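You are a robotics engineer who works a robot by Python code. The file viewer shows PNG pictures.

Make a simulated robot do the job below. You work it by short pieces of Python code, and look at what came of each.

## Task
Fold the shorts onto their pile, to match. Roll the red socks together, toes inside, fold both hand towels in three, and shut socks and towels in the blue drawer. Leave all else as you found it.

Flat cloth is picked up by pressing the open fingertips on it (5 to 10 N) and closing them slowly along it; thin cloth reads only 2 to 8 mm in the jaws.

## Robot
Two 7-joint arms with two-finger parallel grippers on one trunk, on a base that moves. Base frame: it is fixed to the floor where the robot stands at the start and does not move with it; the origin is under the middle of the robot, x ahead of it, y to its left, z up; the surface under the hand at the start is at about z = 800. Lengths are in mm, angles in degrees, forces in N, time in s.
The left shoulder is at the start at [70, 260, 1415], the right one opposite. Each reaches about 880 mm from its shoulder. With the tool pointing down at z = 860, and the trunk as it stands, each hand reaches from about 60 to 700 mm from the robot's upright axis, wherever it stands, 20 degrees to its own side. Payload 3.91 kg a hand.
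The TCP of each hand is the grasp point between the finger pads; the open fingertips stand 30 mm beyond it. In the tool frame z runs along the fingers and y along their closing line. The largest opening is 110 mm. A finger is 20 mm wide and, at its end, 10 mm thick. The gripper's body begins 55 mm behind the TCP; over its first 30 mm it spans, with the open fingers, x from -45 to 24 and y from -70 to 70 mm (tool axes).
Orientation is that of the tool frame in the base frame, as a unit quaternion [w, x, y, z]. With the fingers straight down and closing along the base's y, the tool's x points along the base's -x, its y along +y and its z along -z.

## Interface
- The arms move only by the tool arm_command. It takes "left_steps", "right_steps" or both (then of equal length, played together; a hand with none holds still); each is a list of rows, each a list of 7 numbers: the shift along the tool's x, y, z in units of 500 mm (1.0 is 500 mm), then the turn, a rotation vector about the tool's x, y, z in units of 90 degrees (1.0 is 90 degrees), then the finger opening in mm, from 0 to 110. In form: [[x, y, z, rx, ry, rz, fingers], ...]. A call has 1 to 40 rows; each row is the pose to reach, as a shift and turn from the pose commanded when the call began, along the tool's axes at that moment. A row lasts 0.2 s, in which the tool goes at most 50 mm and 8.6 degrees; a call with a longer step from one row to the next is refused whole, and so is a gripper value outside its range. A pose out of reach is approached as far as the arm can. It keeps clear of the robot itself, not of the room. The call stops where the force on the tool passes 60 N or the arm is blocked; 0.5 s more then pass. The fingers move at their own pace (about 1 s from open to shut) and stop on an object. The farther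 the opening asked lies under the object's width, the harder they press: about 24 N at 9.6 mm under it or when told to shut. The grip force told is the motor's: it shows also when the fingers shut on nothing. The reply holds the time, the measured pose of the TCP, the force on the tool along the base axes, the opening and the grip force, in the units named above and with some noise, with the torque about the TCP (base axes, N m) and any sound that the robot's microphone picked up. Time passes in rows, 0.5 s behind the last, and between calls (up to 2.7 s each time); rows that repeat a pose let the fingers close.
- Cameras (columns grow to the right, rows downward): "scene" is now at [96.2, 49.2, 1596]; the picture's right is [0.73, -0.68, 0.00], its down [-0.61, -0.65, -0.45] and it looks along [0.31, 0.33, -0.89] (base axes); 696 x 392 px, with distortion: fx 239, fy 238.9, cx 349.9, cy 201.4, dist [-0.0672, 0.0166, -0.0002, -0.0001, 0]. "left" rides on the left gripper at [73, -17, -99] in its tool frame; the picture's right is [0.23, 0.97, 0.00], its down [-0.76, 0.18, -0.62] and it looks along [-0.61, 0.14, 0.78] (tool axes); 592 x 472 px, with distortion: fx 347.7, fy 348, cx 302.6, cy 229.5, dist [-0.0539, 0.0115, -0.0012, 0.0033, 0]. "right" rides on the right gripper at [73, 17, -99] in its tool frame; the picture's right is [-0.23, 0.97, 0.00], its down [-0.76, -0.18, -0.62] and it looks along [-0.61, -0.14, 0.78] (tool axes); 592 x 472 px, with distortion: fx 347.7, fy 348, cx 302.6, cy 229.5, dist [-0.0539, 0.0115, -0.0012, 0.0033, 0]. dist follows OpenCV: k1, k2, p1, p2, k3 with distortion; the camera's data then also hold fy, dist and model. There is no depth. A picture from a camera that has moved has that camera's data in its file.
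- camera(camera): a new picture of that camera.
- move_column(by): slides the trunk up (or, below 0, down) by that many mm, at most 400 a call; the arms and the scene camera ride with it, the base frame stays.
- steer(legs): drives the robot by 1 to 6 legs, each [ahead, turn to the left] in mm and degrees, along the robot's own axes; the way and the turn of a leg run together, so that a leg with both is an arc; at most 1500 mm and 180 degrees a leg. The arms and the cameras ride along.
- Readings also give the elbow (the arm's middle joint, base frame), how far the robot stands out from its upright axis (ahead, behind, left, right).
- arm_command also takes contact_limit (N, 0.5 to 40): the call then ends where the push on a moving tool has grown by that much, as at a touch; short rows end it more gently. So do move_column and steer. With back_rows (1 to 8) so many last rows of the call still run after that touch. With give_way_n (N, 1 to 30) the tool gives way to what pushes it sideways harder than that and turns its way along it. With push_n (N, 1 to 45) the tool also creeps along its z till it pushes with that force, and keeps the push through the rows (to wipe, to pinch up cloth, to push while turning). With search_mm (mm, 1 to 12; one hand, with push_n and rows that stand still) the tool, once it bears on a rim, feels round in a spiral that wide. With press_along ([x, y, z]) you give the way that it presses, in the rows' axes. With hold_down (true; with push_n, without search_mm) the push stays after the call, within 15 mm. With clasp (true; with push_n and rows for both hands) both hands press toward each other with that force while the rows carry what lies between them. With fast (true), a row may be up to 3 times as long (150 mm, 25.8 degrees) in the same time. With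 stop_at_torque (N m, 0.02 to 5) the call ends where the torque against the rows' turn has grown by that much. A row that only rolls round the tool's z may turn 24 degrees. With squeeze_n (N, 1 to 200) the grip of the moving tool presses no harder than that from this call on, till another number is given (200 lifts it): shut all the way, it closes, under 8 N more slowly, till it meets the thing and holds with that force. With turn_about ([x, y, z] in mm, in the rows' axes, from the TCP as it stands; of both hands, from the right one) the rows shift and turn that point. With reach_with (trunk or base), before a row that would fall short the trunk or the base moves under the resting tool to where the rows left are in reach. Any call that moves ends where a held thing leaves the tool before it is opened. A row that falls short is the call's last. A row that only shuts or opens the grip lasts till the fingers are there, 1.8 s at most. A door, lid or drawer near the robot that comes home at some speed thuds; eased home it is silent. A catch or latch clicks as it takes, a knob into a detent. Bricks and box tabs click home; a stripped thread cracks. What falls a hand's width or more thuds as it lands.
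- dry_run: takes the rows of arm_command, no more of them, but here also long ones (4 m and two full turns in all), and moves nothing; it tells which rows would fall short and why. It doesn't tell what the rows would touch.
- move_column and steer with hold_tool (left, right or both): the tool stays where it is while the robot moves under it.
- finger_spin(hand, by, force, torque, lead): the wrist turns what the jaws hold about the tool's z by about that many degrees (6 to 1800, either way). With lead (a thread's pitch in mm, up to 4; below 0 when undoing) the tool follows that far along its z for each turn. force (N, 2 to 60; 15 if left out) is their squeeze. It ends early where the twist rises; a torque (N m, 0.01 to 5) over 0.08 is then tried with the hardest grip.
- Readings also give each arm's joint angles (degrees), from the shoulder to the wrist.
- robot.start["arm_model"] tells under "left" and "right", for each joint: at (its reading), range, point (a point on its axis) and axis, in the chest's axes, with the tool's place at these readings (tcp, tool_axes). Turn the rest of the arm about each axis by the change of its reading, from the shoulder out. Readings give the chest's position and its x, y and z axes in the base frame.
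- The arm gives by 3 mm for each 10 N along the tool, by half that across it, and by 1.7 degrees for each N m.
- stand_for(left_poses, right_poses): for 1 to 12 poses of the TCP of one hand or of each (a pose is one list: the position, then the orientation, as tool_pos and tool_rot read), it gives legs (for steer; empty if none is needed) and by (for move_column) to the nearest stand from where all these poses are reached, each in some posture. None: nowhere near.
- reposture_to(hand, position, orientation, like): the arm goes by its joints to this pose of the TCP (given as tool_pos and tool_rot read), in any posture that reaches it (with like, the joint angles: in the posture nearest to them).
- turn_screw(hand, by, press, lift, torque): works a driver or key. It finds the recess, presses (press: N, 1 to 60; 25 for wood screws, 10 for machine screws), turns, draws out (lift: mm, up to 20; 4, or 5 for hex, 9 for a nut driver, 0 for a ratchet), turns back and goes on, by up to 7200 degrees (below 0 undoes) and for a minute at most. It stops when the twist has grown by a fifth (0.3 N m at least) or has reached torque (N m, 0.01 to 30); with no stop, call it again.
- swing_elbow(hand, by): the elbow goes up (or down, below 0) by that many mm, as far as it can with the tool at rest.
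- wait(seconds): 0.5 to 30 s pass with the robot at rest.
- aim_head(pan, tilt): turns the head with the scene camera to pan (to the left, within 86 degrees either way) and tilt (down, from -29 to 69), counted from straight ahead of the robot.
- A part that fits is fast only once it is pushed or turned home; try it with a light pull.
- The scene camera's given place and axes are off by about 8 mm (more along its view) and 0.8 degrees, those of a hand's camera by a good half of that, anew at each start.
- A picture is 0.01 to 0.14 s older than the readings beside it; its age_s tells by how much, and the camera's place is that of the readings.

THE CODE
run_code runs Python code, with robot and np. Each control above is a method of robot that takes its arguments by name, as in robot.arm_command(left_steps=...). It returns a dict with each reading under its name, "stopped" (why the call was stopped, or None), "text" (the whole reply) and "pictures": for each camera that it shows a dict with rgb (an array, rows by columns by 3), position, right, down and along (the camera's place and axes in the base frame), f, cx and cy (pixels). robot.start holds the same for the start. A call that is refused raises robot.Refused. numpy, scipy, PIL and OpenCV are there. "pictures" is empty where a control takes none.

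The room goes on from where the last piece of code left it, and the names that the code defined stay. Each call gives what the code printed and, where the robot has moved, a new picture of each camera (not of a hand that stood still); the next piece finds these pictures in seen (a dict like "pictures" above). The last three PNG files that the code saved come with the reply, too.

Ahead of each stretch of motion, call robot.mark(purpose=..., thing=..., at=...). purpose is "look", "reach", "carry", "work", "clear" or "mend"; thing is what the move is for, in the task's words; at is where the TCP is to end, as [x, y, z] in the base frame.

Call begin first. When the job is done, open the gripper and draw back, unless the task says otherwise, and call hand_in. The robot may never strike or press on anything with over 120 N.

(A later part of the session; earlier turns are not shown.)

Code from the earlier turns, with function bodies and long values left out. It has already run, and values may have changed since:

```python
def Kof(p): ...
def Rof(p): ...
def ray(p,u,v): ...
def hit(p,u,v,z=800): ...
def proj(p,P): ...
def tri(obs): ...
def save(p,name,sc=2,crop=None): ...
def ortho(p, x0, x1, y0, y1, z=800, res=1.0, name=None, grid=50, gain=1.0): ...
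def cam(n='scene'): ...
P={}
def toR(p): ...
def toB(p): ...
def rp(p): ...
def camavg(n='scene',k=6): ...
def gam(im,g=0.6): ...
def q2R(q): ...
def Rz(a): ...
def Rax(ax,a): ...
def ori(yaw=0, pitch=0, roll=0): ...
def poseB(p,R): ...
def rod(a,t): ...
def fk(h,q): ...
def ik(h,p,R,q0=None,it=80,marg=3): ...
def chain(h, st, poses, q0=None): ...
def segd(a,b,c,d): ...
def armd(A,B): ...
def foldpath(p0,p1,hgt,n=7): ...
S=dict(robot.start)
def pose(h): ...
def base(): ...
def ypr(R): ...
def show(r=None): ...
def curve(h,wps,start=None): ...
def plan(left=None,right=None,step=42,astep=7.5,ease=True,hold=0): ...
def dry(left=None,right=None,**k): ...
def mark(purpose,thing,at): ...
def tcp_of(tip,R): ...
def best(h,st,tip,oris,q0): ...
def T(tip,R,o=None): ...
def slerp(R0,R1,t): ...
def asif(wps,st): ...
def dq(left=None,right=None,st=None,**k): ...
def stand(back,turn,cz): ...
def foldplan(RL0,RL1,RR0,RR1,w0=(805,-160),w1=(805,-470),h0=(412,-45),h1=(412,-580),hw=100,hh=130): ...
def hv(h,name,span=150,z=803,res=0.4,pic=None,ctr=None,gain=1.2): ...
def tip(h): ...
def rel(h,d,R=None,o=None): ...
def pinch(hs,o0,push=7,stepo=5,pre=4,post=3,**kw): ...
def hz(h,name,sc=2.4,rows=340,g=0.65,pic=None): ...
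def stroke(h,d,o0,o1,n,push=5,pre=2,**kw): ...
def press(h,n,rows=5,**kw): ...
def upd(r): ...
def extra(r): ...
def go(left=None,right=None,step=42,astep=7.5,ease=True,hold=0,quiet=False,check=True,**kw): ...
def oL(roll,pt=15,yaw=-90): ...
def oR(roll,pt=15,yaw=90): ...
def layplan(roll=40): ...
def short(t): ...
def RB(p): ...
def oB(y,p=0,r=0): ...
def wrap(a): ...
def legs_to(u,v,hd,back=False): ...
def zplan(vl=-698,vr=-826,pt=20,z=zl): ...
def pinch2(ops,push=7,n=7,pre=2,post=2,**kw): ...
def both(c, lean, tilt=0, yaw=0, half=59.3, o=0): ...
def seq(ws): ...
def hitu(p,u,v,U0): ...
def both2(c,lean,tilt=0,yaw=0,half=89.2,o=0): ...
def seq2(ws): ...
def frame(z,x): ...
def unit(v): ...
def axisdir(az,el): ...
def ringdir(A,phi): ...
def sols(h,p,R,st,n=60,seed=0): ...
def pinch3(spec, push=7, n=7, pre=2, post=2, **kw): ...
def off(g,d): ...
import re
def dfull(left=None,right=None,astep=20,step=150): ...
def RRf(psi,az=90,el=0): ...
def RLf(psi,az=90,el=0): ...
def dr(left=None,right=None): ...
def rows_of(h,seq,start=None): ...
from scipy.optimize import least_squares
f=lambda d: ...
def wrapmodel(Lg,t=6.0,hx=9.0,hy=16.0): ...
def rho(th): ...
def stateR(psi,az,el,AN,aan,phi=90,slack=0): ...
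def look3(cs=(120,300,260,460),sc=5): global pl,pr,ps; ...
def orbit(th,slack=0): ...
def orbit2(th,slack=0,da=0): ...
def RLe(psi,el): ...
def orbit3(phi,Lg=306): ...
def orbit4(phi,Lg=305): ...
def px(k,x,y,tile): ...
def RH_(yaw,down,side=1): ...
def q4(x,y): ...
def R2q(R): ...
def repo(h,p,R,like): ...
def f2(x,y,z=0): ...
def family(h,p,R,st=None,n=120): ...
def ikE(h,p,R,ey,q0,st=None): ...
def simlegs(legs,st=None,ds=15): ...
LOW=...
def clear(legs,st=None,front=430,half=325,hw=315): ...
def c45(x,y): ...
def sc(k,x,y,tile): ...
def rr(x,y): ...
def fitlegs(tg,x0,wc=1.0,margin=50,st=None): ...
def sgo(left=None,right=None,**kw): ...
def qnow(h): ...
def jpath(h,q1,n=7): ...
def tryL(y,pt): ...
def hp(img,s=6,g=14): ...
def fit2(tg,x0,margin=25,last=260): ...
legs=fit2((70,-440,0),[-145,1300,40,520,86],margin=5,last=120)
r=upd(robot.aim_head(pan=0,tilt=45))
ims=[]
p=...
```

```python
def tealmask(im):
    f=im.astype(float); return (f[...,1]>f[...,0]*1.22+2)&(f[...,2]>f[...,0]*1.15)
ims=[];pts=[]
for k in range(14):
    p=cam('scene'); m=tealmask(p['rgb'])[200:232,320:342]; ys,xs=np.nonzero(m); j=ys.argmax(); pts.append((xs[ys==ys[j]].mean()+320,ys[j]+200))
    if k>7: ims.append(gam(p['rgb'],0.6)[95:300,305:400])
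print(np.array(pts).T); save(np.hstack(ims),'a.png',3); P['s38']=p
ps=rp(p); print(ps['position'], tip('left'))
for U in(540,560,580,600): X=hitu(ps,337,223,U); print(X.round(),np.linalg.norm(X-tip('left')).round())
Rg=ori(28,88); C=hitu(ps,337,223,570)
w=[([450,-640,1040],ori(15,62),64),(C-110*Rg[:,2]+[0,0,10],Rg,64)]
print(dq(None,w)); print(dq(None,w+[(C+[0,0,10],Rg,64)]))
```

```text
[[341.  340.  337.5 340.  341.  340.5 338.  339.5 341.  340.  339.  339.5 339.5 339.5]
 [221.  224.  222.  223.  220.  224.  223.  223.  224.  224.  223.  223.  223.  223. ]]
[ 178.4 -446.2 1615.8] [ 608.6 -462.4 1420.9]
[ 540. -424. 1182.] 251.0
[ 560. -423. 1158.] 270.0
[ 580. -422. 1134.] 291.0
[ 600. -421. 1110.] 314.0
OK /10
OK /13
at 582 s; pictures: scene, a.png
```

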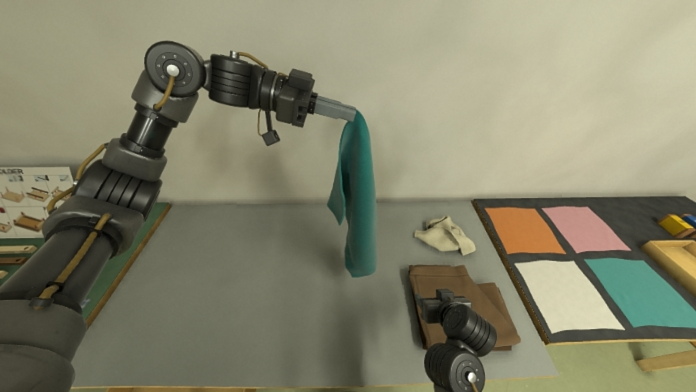

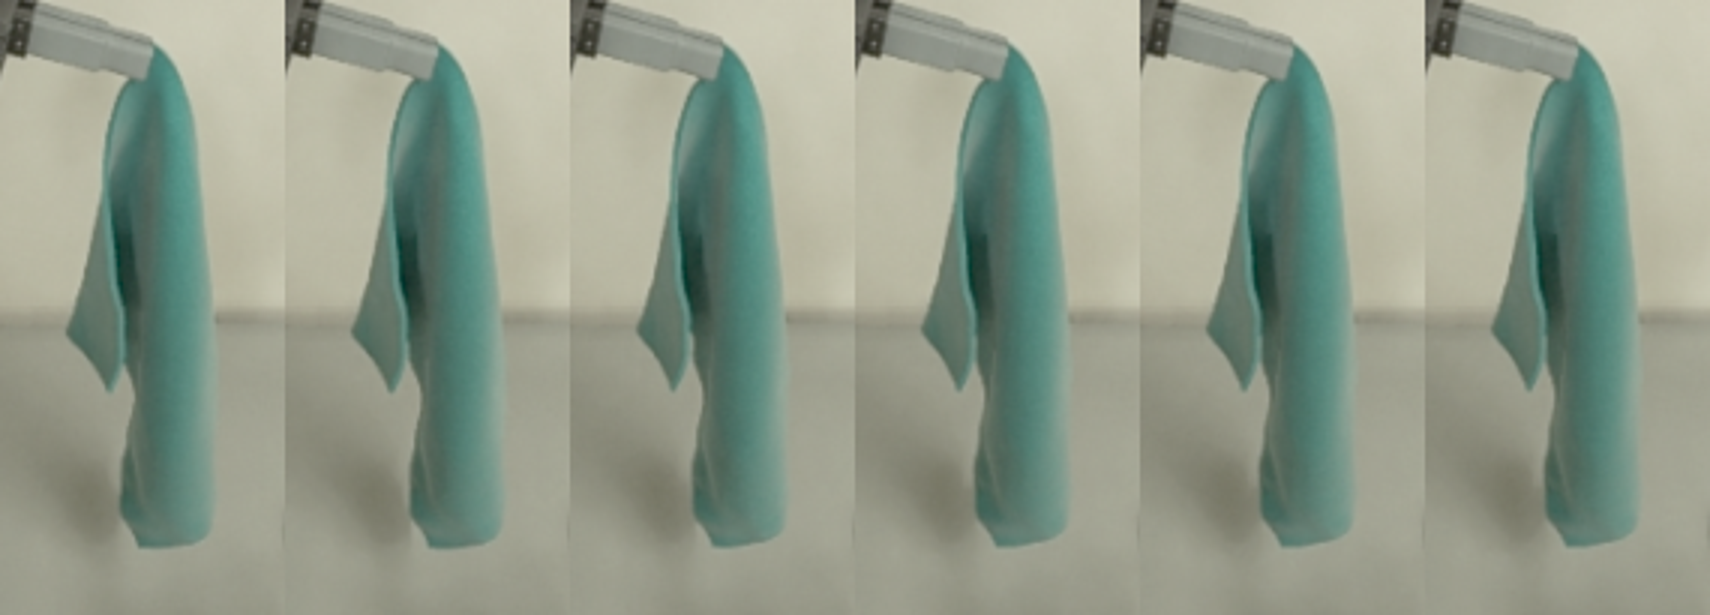

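```python
Rg=ori(25,88); C=hitu(ps,339.5,224,570); print(C)
w=[([445,-630,1045],ori(14,62),56),(C-110*Rg[:,2]+[0,0,8],Rg,50)]
mark('reach','hand towels',C)
sgo(None,w)
P['r39']=camavg('right',3); P['s39']=camavg('scene',3)
save(gam(P['r39']['rgb'],0.6),'a.png',2); save(gam(P['s39']['rgb'],0.6)[95:320,280:440],'b.png',5)
```

```text
[ 570.  -428.9 1142. ]
left [ 609.3 -432.9 1429.2] ypr [-91.3  73.9  -0.1] open 2.7 grip 19.5 F [-0.1  0.1 -0.4] elb [ 469.  -61. 1352.] q [ 77.  23. -38.  90. -69.  19.  71.]
right [ 470.3 -474.8 1154.4] ypr [20.2 88.   4.9] open 49.5 grip 0.1 F [ 1.1 -1.9 -1.3] elb [  33. -664. 1039.] q [-15.  -4. -30. 131.   3. -31. -12.]
base (np.float64(40.8), np.float64(-438.9), -1.2, 1409.6) t 584.6
right joints allow a turn about the tool's z of: [180.0, -160.0]
at 585 s; pictures: scene, right, a.png, b.png
```

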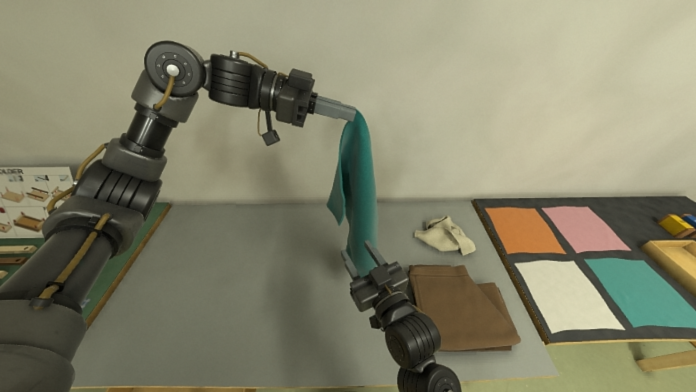

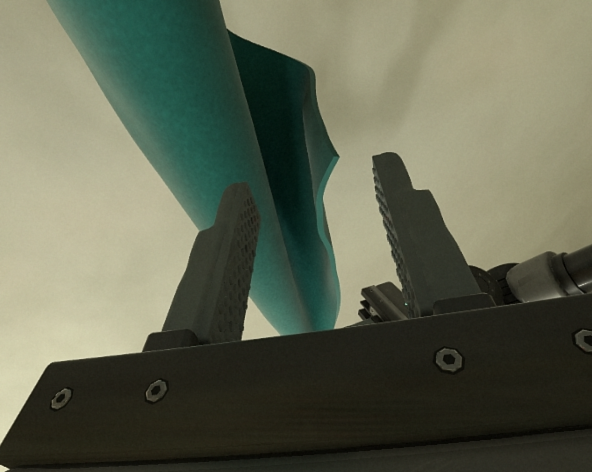

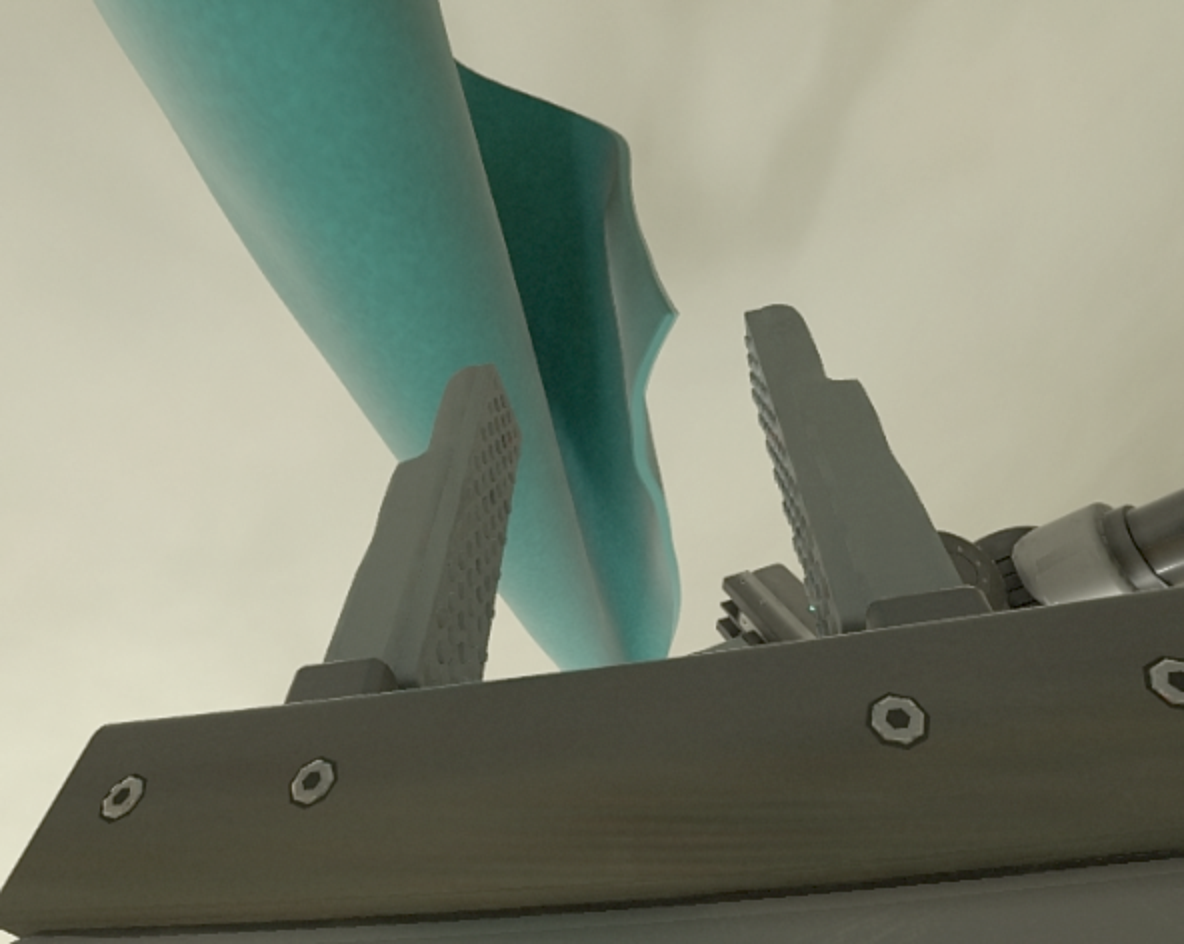

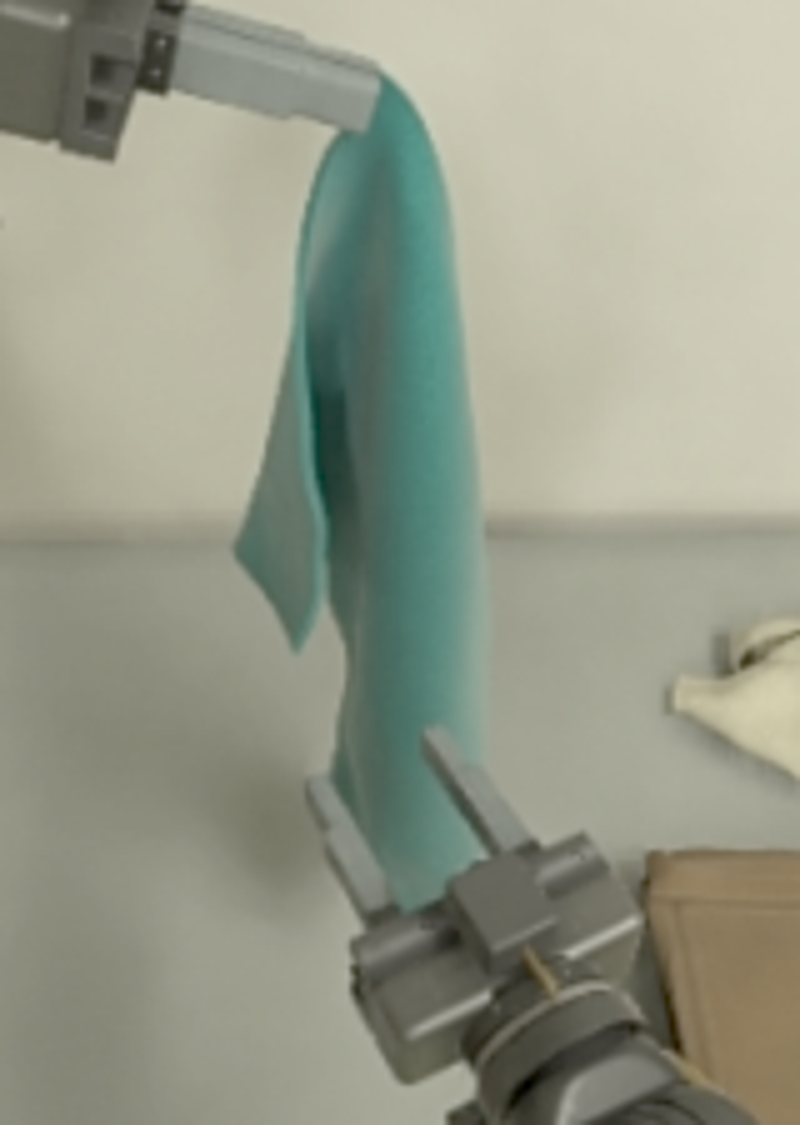

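```python
def rcam(pic):
    q=rp(pic); q['position']=q['position']+pose('right')[1]@np.array([2,-4,7.]); return q
ps=rp(P['s39']); pr=rcam(P['r39']); t,R=pose('right'); o=S['right_opening']/2
fp=np.array([t+R@[-5,sg*(o+5),30] for sg in(1,-1)]+[tip('left')])
print(proj(ps,fp)); obs=np.array([[343.1,250.1],[366.3,240.5],[353.9,114.5]]); d=obs-proj(ps,fp); print(d)
dd=d[:2].mean(0)*0.8+d[2]*0.2
C,e=tri([(ps,339.3-dd[0],225.3-dd[1]),(pr,339,157.5)]); print(C,e,np.linalg.norm(C-tip('left')))
B,e=tri([(ps,326.5-dd[0],204.5-dd[1]),(pr,312,67)]); print(B,e,B-C)
E,e=tri([(ps,344-dd[0],205-dd[1]),(pr,319,205)]); print(E,e,E-C)
```

```text
[[341.6 248.3]
 [364.7 238.8]
 [352.5 111.9]]
[[1.5 1.8]
 [1.6 1.7]
 [1.4 2.6]]
[ 547.7 -426.  1171.2] [0.17160731357193545, 0.17160731357171935] 259.4536007654382
[ 648.4 -387.8 1141.5] [0.3811755392808094, 0.3811755392809189] [100.7  38.2 -29.7]
[ 574.2 -436.9 1213.2] [1.5798577736438943, 1.5798577736438162] [ 26.5 -11.   41.9]
at 585 s; pictures: none, as the robot has not moved
```

```python
Rg=ori(15,90); Rg=Rax(Rg[:,2],10)@Rg; print(Rg[:,1])
tg=C+30*Rg[:,2]+[0,0,7]; print(tg)
pL,RL=pose('left'); tL=tip('left')
def stretch(RL,Rg,tL,tg,u0=640,vc=-385,z0=1300,W=246,lean=75,ptl=28,ptr=12,n=5):
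    RL1=oR(lean,-ptl); RR1=oR(lean,ptr); L=[];Rr=[]
    m0=(tL+tg)/2; m1=np.array([u0,vc,z0]); d0=tL-tg; n0=np.linalg.norm(d0); d0=d0/n0; d1=np.array([0,1.,0])
    for f in np.linspace(0,1,n+1)[1:]:
        a=np.arccos(d0@d1); d=(np.sin((1-f)*a)*d0+np.sin(f*a)*d1)/np.sin(a); w=n0+(W-n0)*f-25*np.sin(np.pi*f); m=m0+(m1-m0)*f
        L.append(T(m+d*w/2,slerp(RL,RL1,f),0)); Rr.append(T(m-d*w/2,slerp(Rg,RR1,f),0))
    return L,Rr
def pairw(u,z,lean,vc=-385,W=246,ptl=28,ptr=12,o=0,fl=True):
    return T([u,vc+W/2,z],oR(lean,-ptl) if fl else oL(lean,ptl),o),T([u,vc-W/2,z],oR(lean,ptr),o)
L,Rr=stretch(RL,Rg,tL,tg)
preL=[(pL,RL,0)]*2; preR=[T(tg-50*Rg[:,2],Rg,36),T(tg,Rg,36)]
print(dq(preL,preR)); print(dq(preL+L,preR+Rr))
lay=[pairw(760,1230,70),pairw(620,1080,55),pairw(470,950,35),pairw(330,840,15)]
print(dq(preL+L+[a for a,b in lay],preR+Rr+[b for a,b in lay]))
fo=[pairw(380,930,5),pairw(480,940,-5),pairw(590,840,-10)]
print(dq(preL+L+[a for a,b in lay+fo],preR+Rr+[b for a,b in lay+fo]))
for x in L: print(x[0].round(),x[1][:,2].round(2),x[1][:,0].round(2))
```

```text
[-0.3  1.   0.2]
[ 576.7 -418.2 1178.2]
OK /5
left hand : row 20, 21 (row 20: joint 5, 7 at its end (1 is at the shoulder); short by 11.0 mm and 7.0 degrees)
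right hand : row 19, 20, 21 (row 19: the arm would meet the robot's body; short by 10.0 mm and 5.0 degrees) /21
left hand : row 20, 21 (row 20: joint 5, 7 at its end (1 is at the shoulder); short by 10.0 mm and 7.0 degrees)
right hand : row 19, 20, 21 (row 19: the arm would meet the robot's body; short by 16.0 mm and 6.0 degrees) /38
left hand : row 17, 18, 32, 33, 34, 35, 36, 37, 38, 39, 40 (row 17: joint 5, 7 at its end (1 is at the shoulder); short by 11.0 mm and 8.0 degrees)
right hand : row 16, 17, 18, 37, 38, 39, 40 (row 16: the arm would meet the robot's body; short by 15.0 mm and 5 /40
[ 612. -379. 1417.] [ 0.2 -1.  -0.1] [-0.3  0.1 -0.9]
[ 613. -334. 1396.] [ 0.4 -0.9 -0. ] [-0.6 -0.2 -0.8]
[ 613. -297. 1371.] [ 0.6 -0.8 -0. ] [-0.7 -0.5 -0.5]
[ 613. -268. 1342.] [ 0.8 -0.6 -0.1] [-0.7 -0.7 -0.2]
[ 614. -248. 1307.] [ 0.8 -0.5 -0.2] [-0.5 -0.9  0.1]
at 585 s; pictures: scene
```

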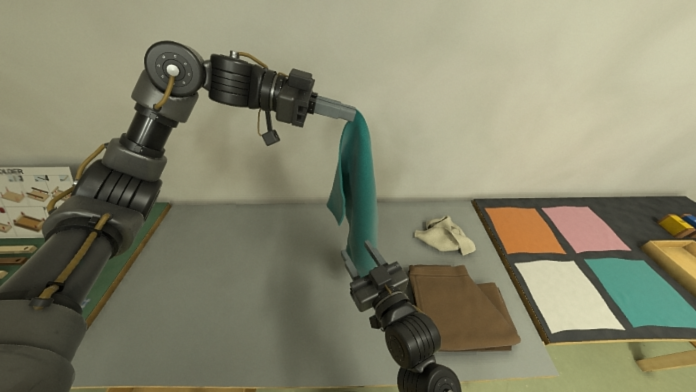

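```python
st=base()
def showchain(h,wps,q0=None,st=None):
    res=chain(h,st or base(),[(w[0],w[1]) for w in wps],qnow(h) if q0 is None else np.array(q0,float))
    for w,(q,e,pp) in zip(wps,res): print(h[0],np.round(w[0]),q.round(),round(e,1))
showchain('left',L+[a for a,b in lay+fo])
showchain('right',preR+Rr+[b for a,b in lay+fo])
```

```text
l [ 612. -379. 1417.] [ 63.  29. -26. 102. -62.  11.  93.] 0.0
l [ 613. -334. 1396.] [ 50.  32. -18. 113. -56.  -0. 114.] 0.0
l [ 613. -297. 1371.] [ 41.  34. -12. 122. -52. -14. 135.] 0.0
l [ 613. -268. 1342.] [ 36.  36. -11. 129. -53. -30. 158.] 0.1
l [ 614. -248. 1307.] [ 31.  12.  12. 129. -81. -45. 169.] 26.8
l [ 735. -248. 1239.] [ 37.   6.  13.  99. -68. -48. 143.] 0.0
l [ 598. -248. 1095.] [ 15.   7.  15. 116. -80. -48. 158.] 0.3
l [ 455. -248.  972.] [ -5.  12.  10. 121. -81. -47. 169.] 0.4
l [ 323. -248.  866.] [-19.  11.   9. 114. -80. -48. 166.] 0.0
l [ 378. -248.  956.] [-13.  11.   9. 113. -81. -46. 169.] 101.2
l [ 482. -248.  966.] [ 20.  18.  -8.  70. -81. -36. 169.] 135.0
l [ 595. -248.  866.] [ 49.  12. -21.  19. -78. -36. 163.] 0.1
r [ 499. -439. 1178.] [-16. -20. -33. 125.  13. -25. -21.] 0.0
r [ 548. -426. 1178.] [ -7. -20. -32. 117.  16. -26. -18.] 0.4
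r [ 558. -458. 1187.] [ -3. -15. -30. 122.  16. -36. -33.] 0.1
r [ 570. -483. 1207.] [  2. -13. -28. 126.  17. -47. -50.] 0.5
r [ 583. -501. 1234.] [  8. -14. -26. 128.  22. -57. -74.] 0.1
r [ 597. -512. 1267.] [  16.  -20.  -27.  129.   47.  -66. -117.] 0.4
r [ 612. -514. 1308.] [  30.  -20.  -32.  126.   81.  -67. -160.] 11.7
r [ 732. -514. 1240.] [  30.  -19.  -12.  101.   19.  -62. -111.] 0.1
r [ 596. -514. 1097.] [   9.  -12.  -27.  115.   41.  -67. -118.] 0.2
r [ 453. -514.  974.] [  -4.   -6.  -40.  118.   69.  -72. -131.] 0.2
r [ 322. -514.  868.] [ -21.   -9.  -32.  113.   55.  -73. -124.] 0.2
r [ 377. -514.  959.] [  18.   15.  -70.  119.   71. -112.  -87.] 0.2
r [ 483. -514.  969.] [   9.  -17.   -8.   99.   -7. -112.  -74.] 18.2
r [ 595. -514.  869.] [ 32. -15.   1.  50.  -4. -92. -77.] 0.1
at 585 s; pictures: none, as the robot has not moved
```

```python
def G(lean,side,yaw): return Rax([0,1,0],-lean)@Rax([1,0,0],side)@ori(yaw,0)
def stretch2(RL,Rg,tL,tg,RL1,RR1,m1,W=246,n=4,sag=25):
    L=[];Rr=[]; m0=(tL+tg)/2; m1=np.array(m1,float); d0=tL-tg; n0=np.linalg.norm(d0); d0=d0/n0; d1=np.array([0,1.,0])
    for f in np.linspace(0,1,n+1)[1:]:
        a=np.arccos(d0@d1); d=(np.sin((1-f)*a)*d0+np.sin(f*a)*d1)/np.sin(a); w=n0+(W-n0)*f-sag*np.sin(np.pi*f); m=m0+(m1-m0)*f
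        L.append(T(m+d*w/2,slerp(RL,RL1,f),0)); Rr.append(T(m-d*w/2,slerp(Rg,RR1,f),0))
    return L,Rr
def pw(u,z,lean,yl,yr,vc,sl,sr,W=246,o=0): return T([u,vc+W/2,z],G(lean,-sl,yl),o),T([u,vc-W/2,z],G(lean,sr,yr),o)
def short(t): return re.sub(r'\(1 is at the shoulder\)|hand : row|short by|degrees','',t).replace('\n',' | ')
for vc in(-390,-415):
  for yl,yr,sl,sr in[(45,70,25,20),(55,75,25,25),(45,60,15,20),(60,90,15,25)]:
    a,b=pw(700,1290,70,yl,yr,vc,sl,sr)
    L,Rr=stretch2(RL,Rg,tL,tg,a[1],b[1],[700,vc,1290])
    lay=[pw(u,z,l,yl,yr,vc,sl,sr) for u,z,l in[(770,1225,66),(620,1080,55),(470,950,42),(330,840,28)]]
    fo=[pw(u,z,l,yl+dy,yr,vc,sl,sr) for u,z,l,dy in[(380,920,22,5),(480,930,12,15),(590,840,0,25)]]
    print(vc,yl,yr,sl,sr,'LAY',short(dq(preL+L+[a for a,b in lay],preR+Rr+[b for a,b in lay])))
    print('      FOLD',short(dq(preL+L+[a for a,b in lay+fo],preR+Rr+[b for a,b in lay+fo])))
```

```text
-390 45 70 25 20 LAY OK /33
      FOLD left  35, 36, 37, 38 (row 35: joint 5, 7 at its end ;  19.0 mm and 3.0 ) /40
-390 55 75 25 25 LAY OK /34
      FOLD left  34, 35, 36, 37, 38, 39, 40 (row 34: joint 5, 7 at its end ;  9.0 mm and 1.0 ) /40
-390 45 60 15 20 LAY OK /34
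      FOLD left  34, 35, 36, 37, 38, 39, 40 (row 34: joint 5, 7 at its end ;  29.0 mm and 4.0 ) /40
-390 60 90 15 25 LAY OK /35
      FOLD left  34, 35, 36, 37, 38, 39, 40 (row 34: joint 7 at its end ;  8.0 mm and 1.0 ) /40
-415 45 70 25 20 LAY OK /33
      FOLD left  35, 36, 37, 38 (row 35: joint 5, 7 at its end ;  31.0 mm and 5.0 ) /40
-415 55 75 25 25 LAY OK /34
      FOLD left  34, 35, 36, 37, 38, 39, 40 (row 34: joint 7 at its end ;  16.0 mm and 2.0 ) /40
-415 45 60 15 20 LAY OK /34
      FOLD left  34, 35, 36, 37, 38, 39, 40 (row 34: joint 5, 7 at its end ;  35.0 mm and 4.0 ) /40
-415 60 90 15 25 LAY OK /35
      FOLD left  34, 35, 36, 37, 38, 39, 40 (row 34: joint 7 at its end ;  9.0 mm and 1.0 ) /40
at 585 s; pictures: scene
```

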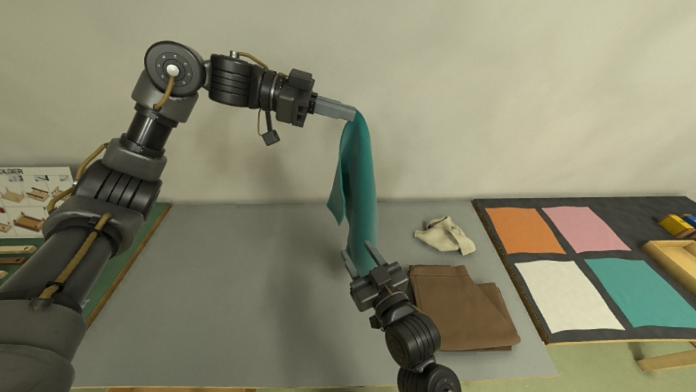

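```python
mark('reach','hand towels',tcp_of(tg,Rg))
sgo(None,[T(tg-45*Rg[:,2],Rg,38),T(tg,Rg,36)],step=24,quiet=True)
P['r40']=cam('right'); save(gam(P['r40']['rgb'],0.6)[0:380,100:500],'a.png',2); save(gam(cam('scene')['rgb'],0.6)[160:300,290:420],'b.png',6)
show()
```

```text
left [ 608.9 -432.8 1429.4] ypr [-91.1  74.   -0.4] open 2.7 grip 19.3 F [-0.4  0.2 -0.1] elb [ 469.  -61. 1352.] q [ 77.  23. -38.  90. -69.  19.  71.]
right [ 548.1 -426.3 1178.3] ypr [-74.1  80.   89.1] open 36.5 grip 0.0 F [ 0.9 -2.5 -1.5] elb [ 161. -642. 1040.] q [  6.  -6. -51. 116.  40. -28. -11.]
base (np.float64(40.8), np.float64(-438.9), -1.2, 1409.5) t 587.8
at 589 s; pictures: scene, right, a.png, b.png
```

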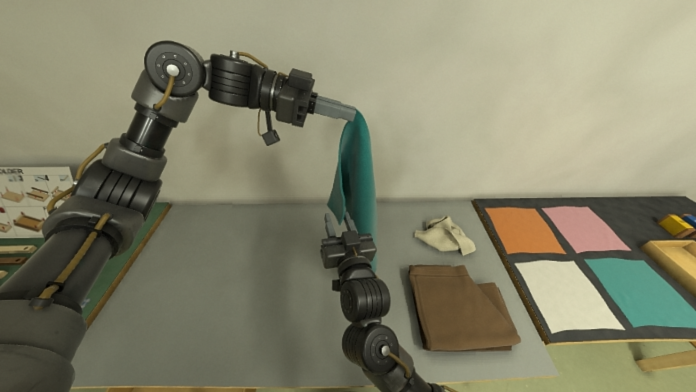

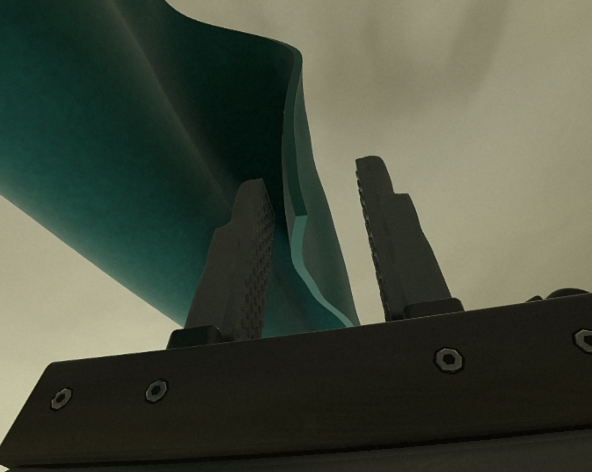

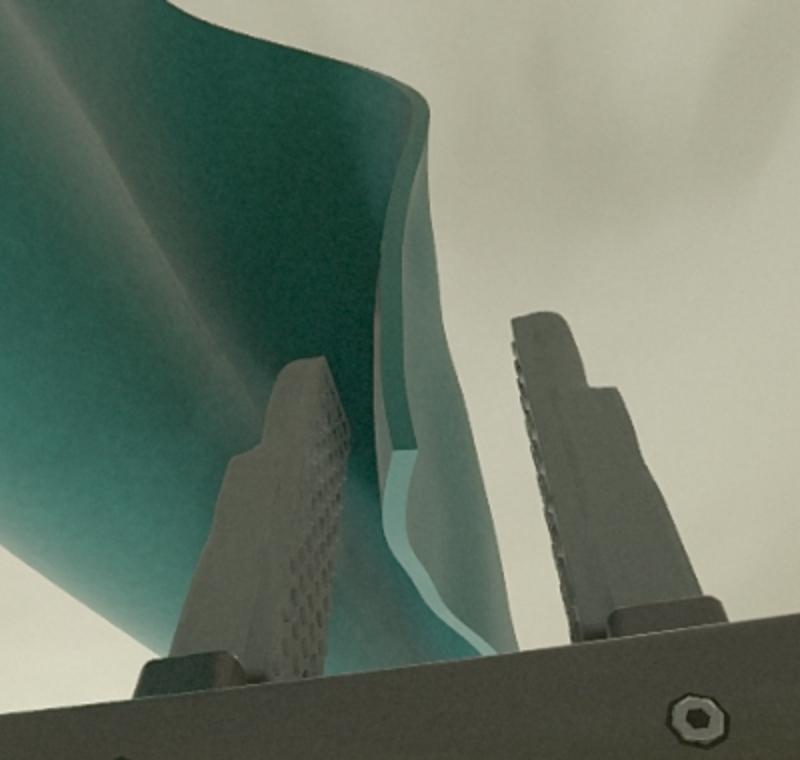

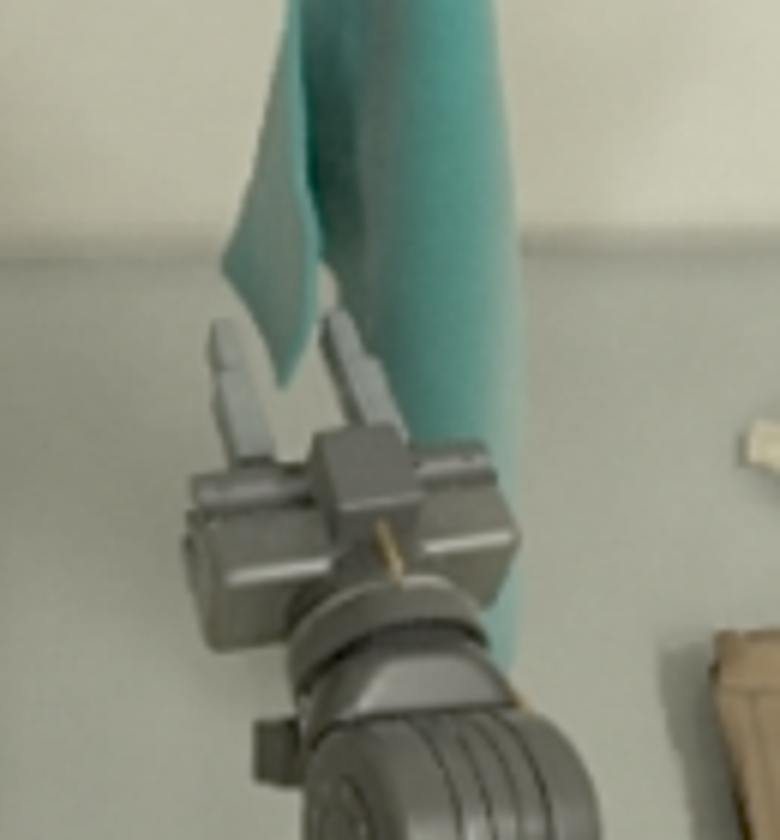

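```python
r=go(None,[rel('right',[0,0,0],o=0)],quiet=True); print(S['right_opening'],S['right_grasp_force'])
pL,RL=pose('left'); tL=tip('left'); Rg=pose('right')[1]; tg=tip('right')
PAR=dict(yl=55,yr=75,vc=-395,sl=25,sr=22)
a,b=pw(700,1290,70,**PAR,W=244)
L,Rr=stretch2(RL,Rg,tL,tg,a[1],b[1],[690,-395,1300],W=244)
if S['right_opening']>1.2:
    mark('work','hand towels',L[-1][0])
    sgo(L,Rr,step=30,astep=6.5)
    look3((100,320,240,440),5)
```

```text
['left_mean force: [-0.03, 0.17, -0.22]', 'right_mean force: [1.87, -1.29, -1.54]']
3.1 23.9
left [ 664.1 -260.4 1310.4] ypr [ 55.1  25.1 -70.1] open 2.7 grip 19.6 F [-0.2 -2.   0.6] elb [ 376.   21. 1226.] q [ 49.  36. -24. 121. -64. -47. 158.]
right [ 663.6 -527.9 1310.5] ypr [105.6  21.7 -70. ] open 3.1 grip 24.2 F [ 0.9  1.  -2.1] elb [ 418. -832. 1240.] q [ 58.  22. -40. 116. -62. -62.  32.]
base (np.float64(40.8), np.float64(-438.9), -1.2, 1410.1) t 595.1
left joints allow a turn about the tool's z of: [330.0, -20.0]
right joints allow a turn about the tool's z of: [170.0, -230.0]
at 598 s; pictures: scene, right, left, a.png, b.png, c.png
```

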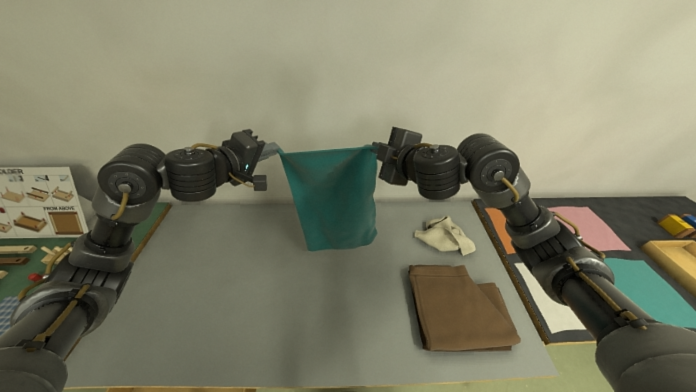

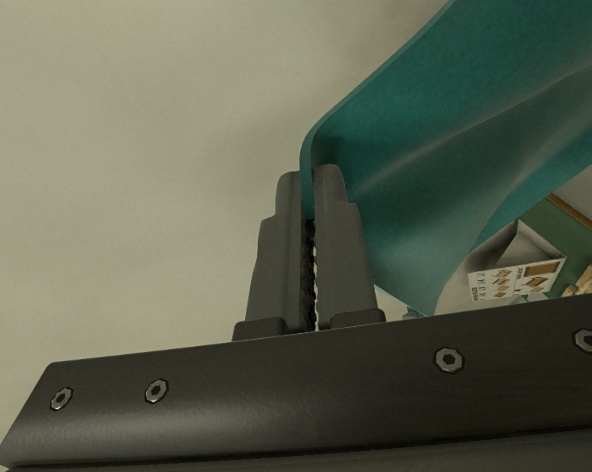

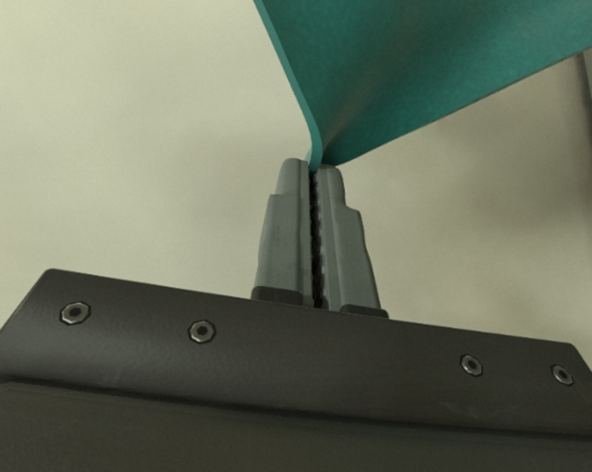

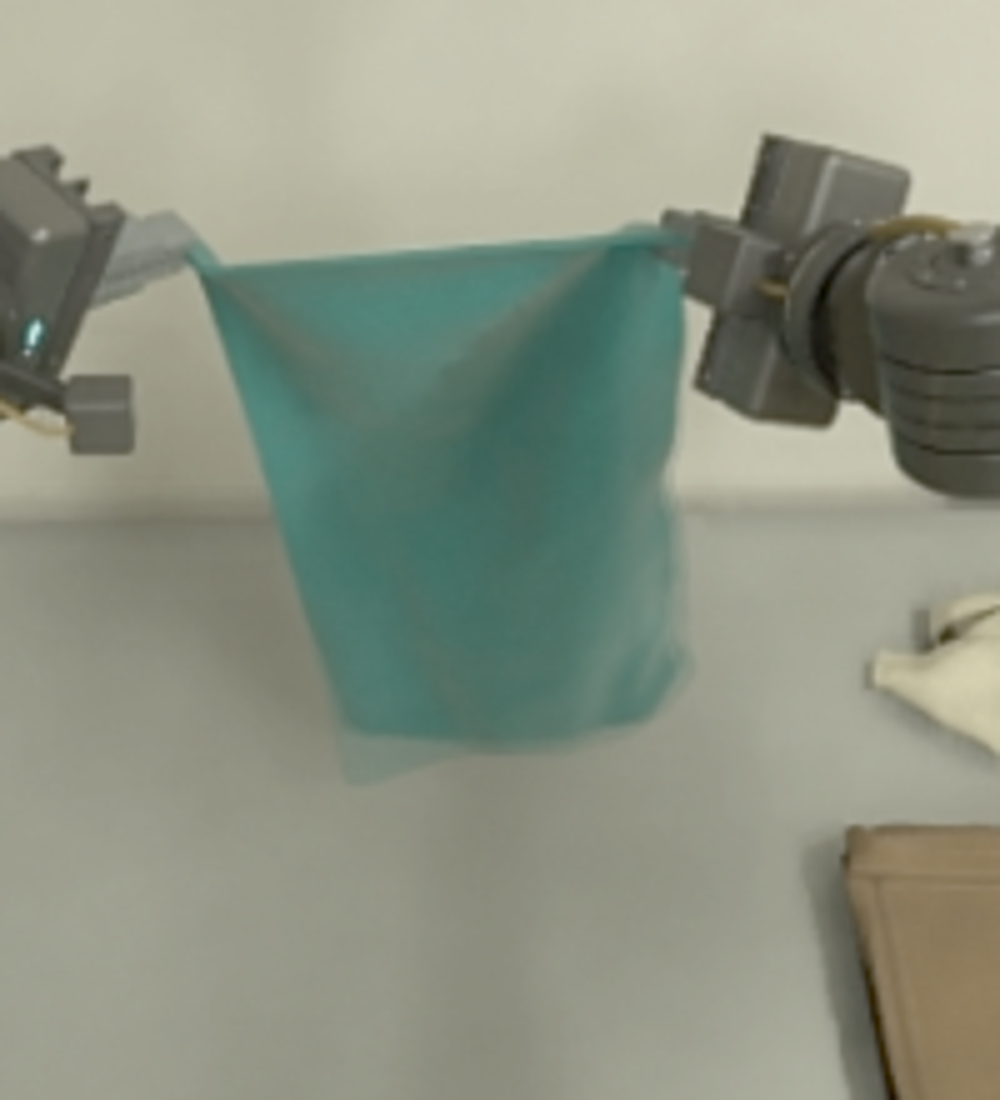

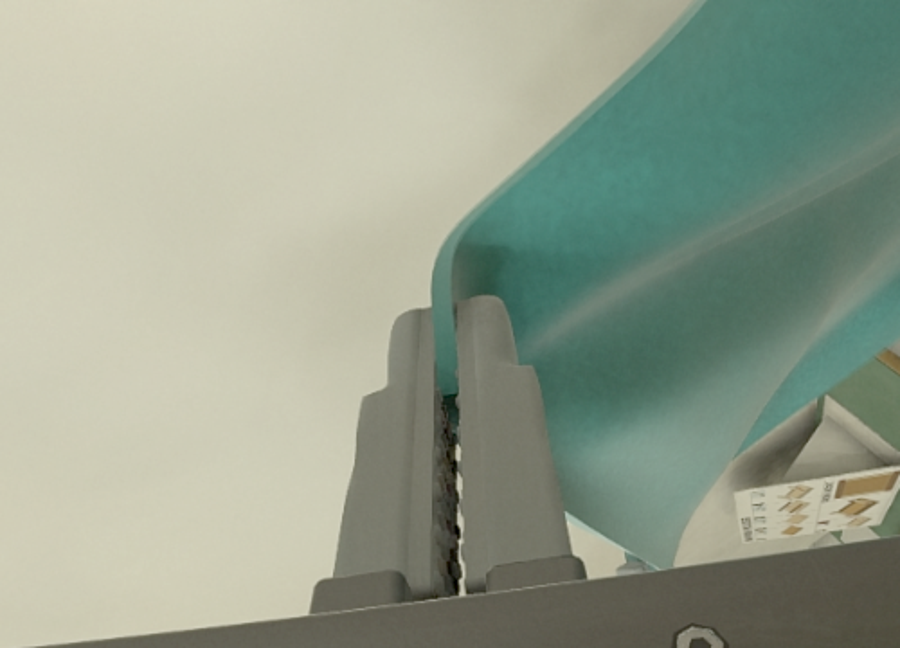

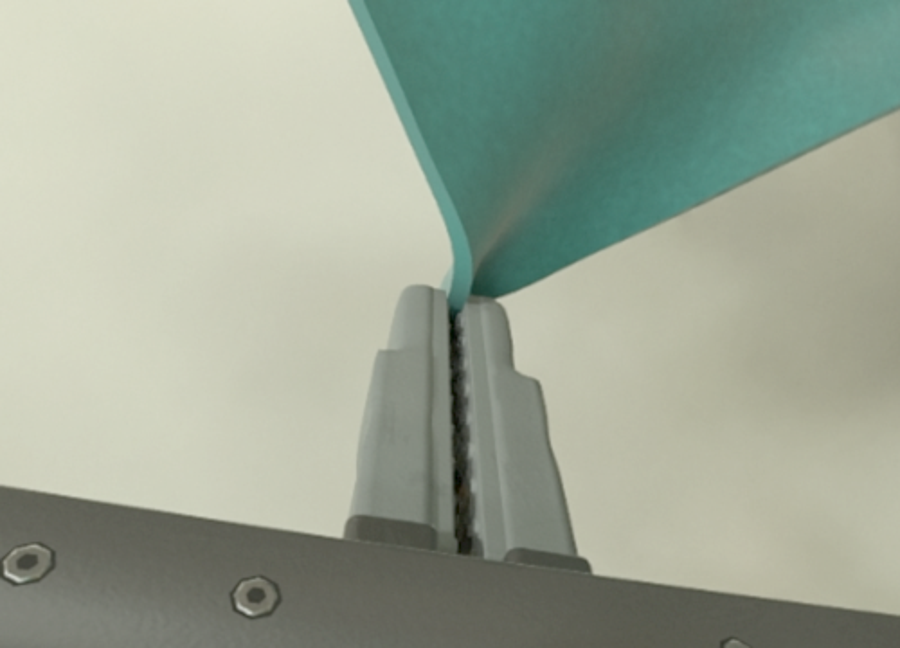

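```python
ims=[]
for k in range(12):
    p=cam('scene')
    if k>7: ims.append(gam(p['rgb'],0.6)[130:270,265:395])
save(np.hstack(ims),'a.png',3); P['s41']=p; ps=rp(p)
for px in[(310,249),(340,248),(374,240)]:
    print([hitu(ps,px[0]-1.5,px[1]-1.8,U).round() for U in(670,690,710)])
```

```text
[array([ 670., -309.,  894.]), array([ 690., -303.,  864.]), array([ 710., -298.,  835.])]
[array([ 670., -417.,  897.]), array([ 690., -416.,  867.]), array([ 710., -415.,  838.])]
[array([ 670., -536.,  941.]), array([ 690., -540.,  913.]), array([ 710., -544.,  886.])]
at 599 s; pictures: a.png
```

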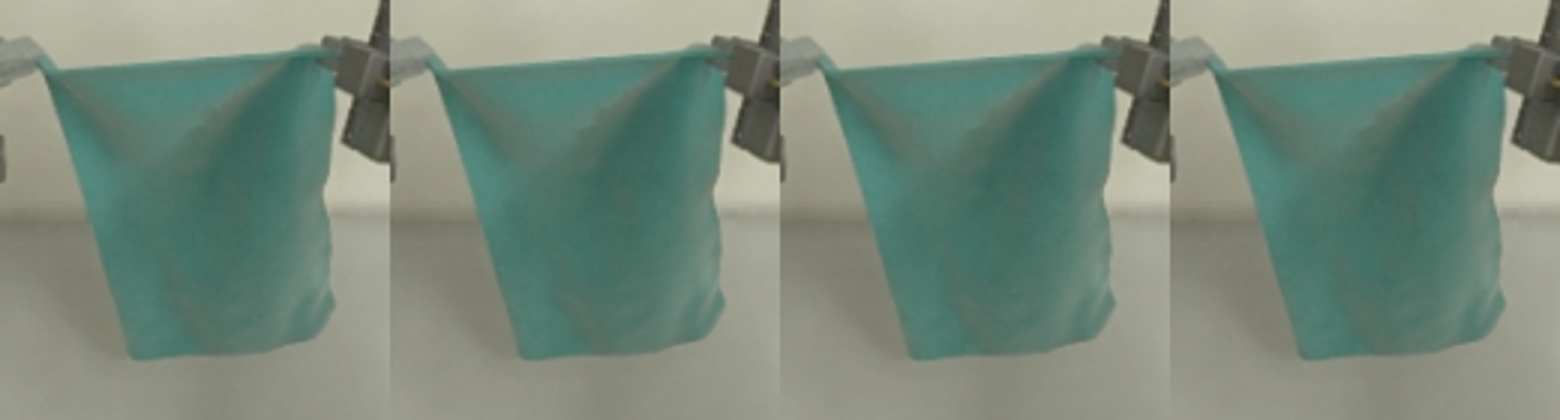

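```python
lay=[pw(u,z,l,**PAR,W=241) for u,z,l in[(715,1262,68),(700,1225,66),(590,1100,56),(460,965,43),(315,838,30)]]
mark('work','hand towels',lay[-1][0][0])
sgo([a for a,b in lay],[b for a,b in lay],step=32)
P['s42']=camavg('scene',3); save(gam(P['s42']['rgb'],0.6)[200:392,220:470],'a.png',5)
ortho(rp(P['s42']),250,850,-700,-150,z=805,res=0.6,name='b.png',grid=50,gain=1.6)
```

```text
left [ 300.6 -260.1  861.3] ypr [ 47.8  -1.1 -38.4] open 2.7 grip 19.3 F [ 0.5 -1.2  0.6] elb [ -17.    1. 1106.] q [-29.  31. -23. 118. -17. -38. 106.]
right [ 303.7 -527.9  859.6] ypr [ 87.6  25.8 -26.8] open 3.0 grip 23.8 F [ 0.5  0.7 -1. ] elb [  90. -873. 1070.] q [ -3.  31. -71. 115.  23. -52. -29.]
base (np.float64(40.8), np.float64(-438.9), -1.2, 1409.9) t 603.4
left joints allow a turn about the tool's z of: [290.0, -70.0]
right joints allow a turn about the tool's z of: [230.0, -180.0]
at 603 s; pictures: scene, right, left, a.png, b.png
```

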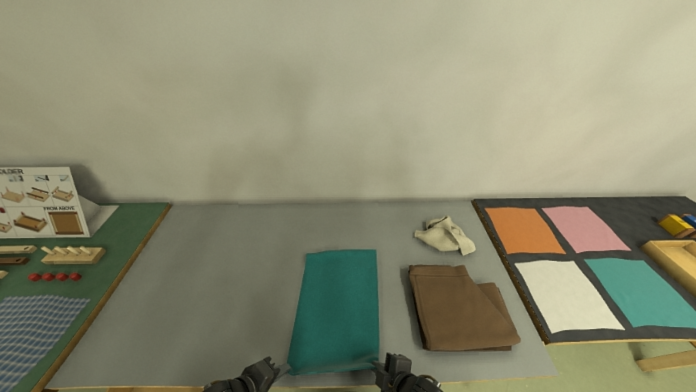

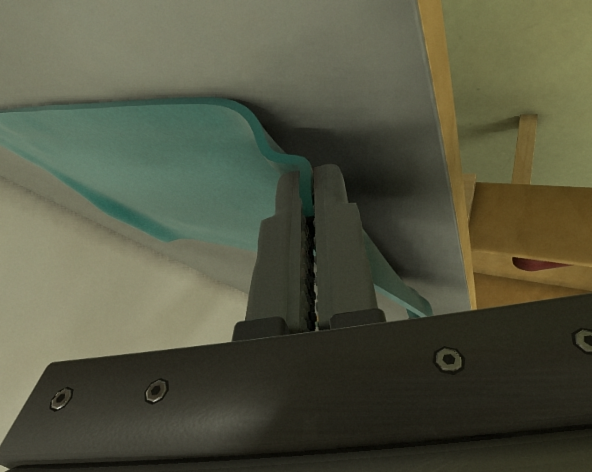

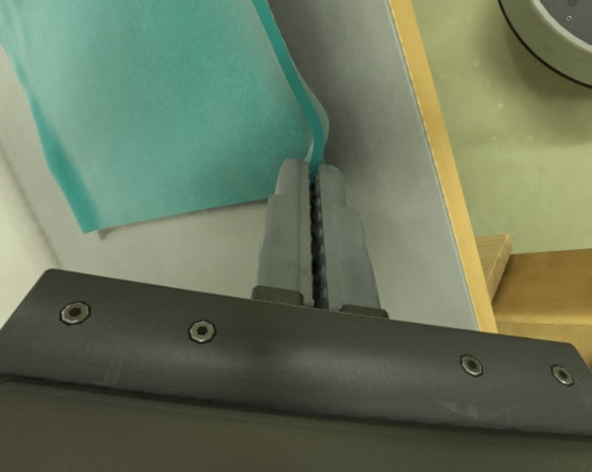

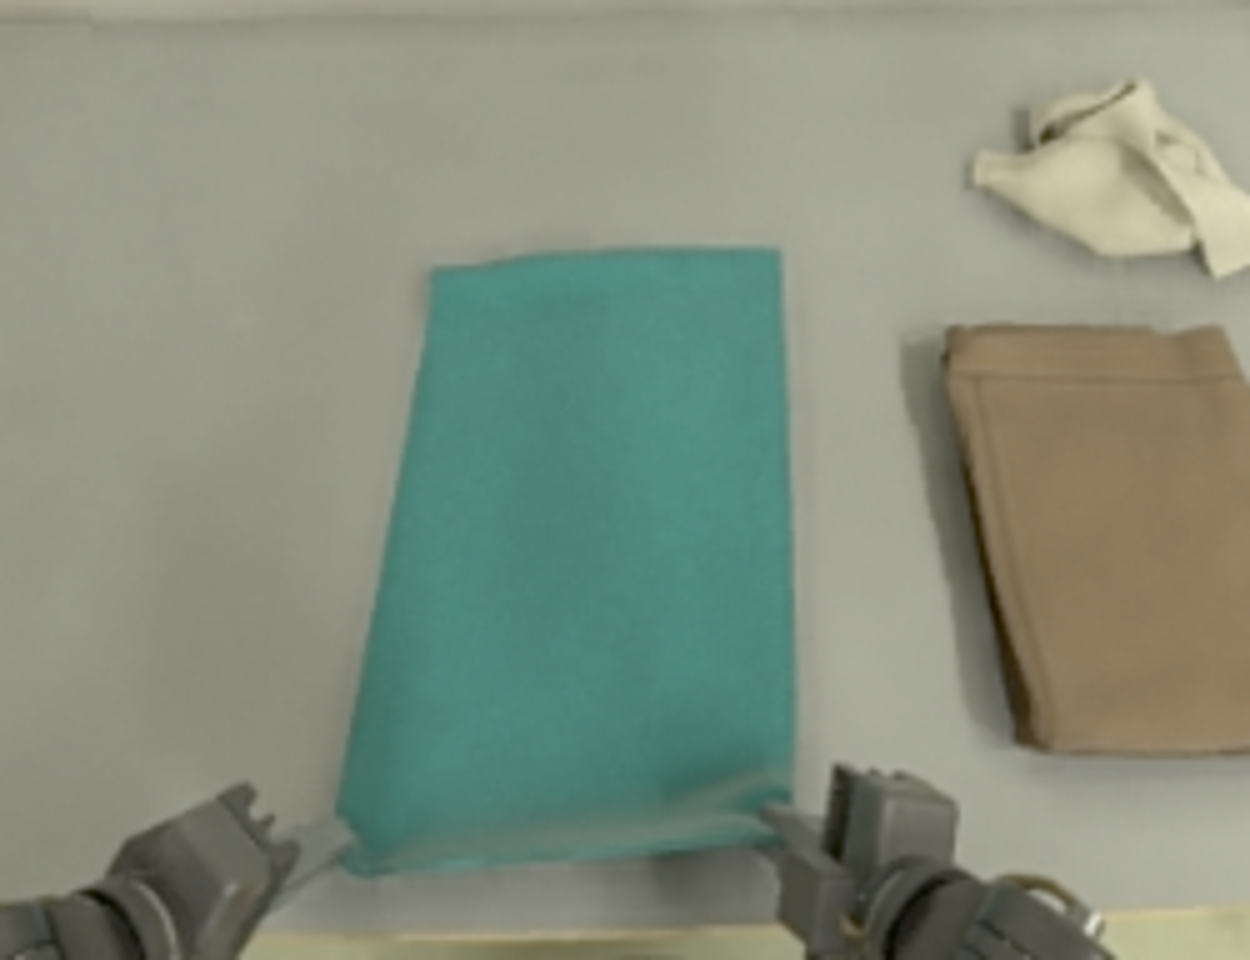

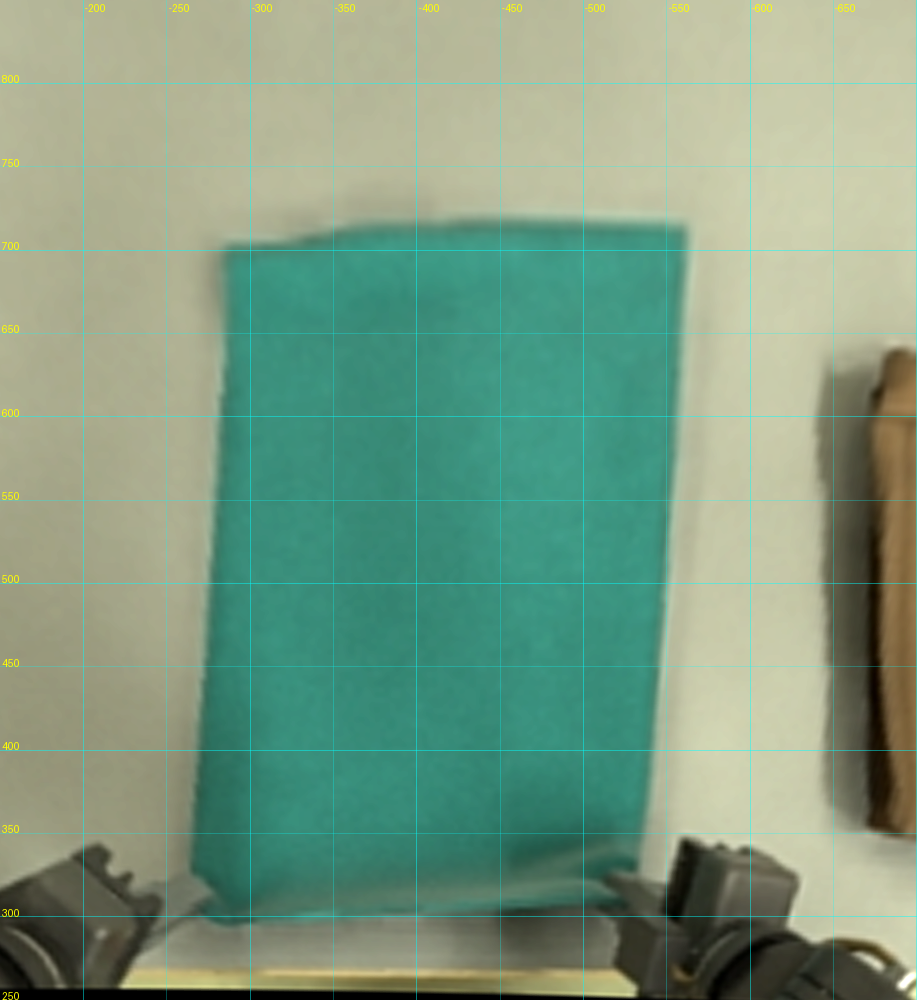

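```python
pl=camavg('left',8); pr=camavg('right',8); ps=camavg('scene',10); P['l42']=pl;P['r42']=pr;P['s42']=ps
save(gam(pl['rgb'],0.8)[60:270,0:300],'a.png',5)
save(gam(pr['rgb'],0.6)[80:280,0:340],'b.png',4.5)
save(gam(ps['rgb'],0.6)[238:278,290:390],'c.png',14)
```

```text
at 603 s; pictures: a.png, b.png, c.png
```

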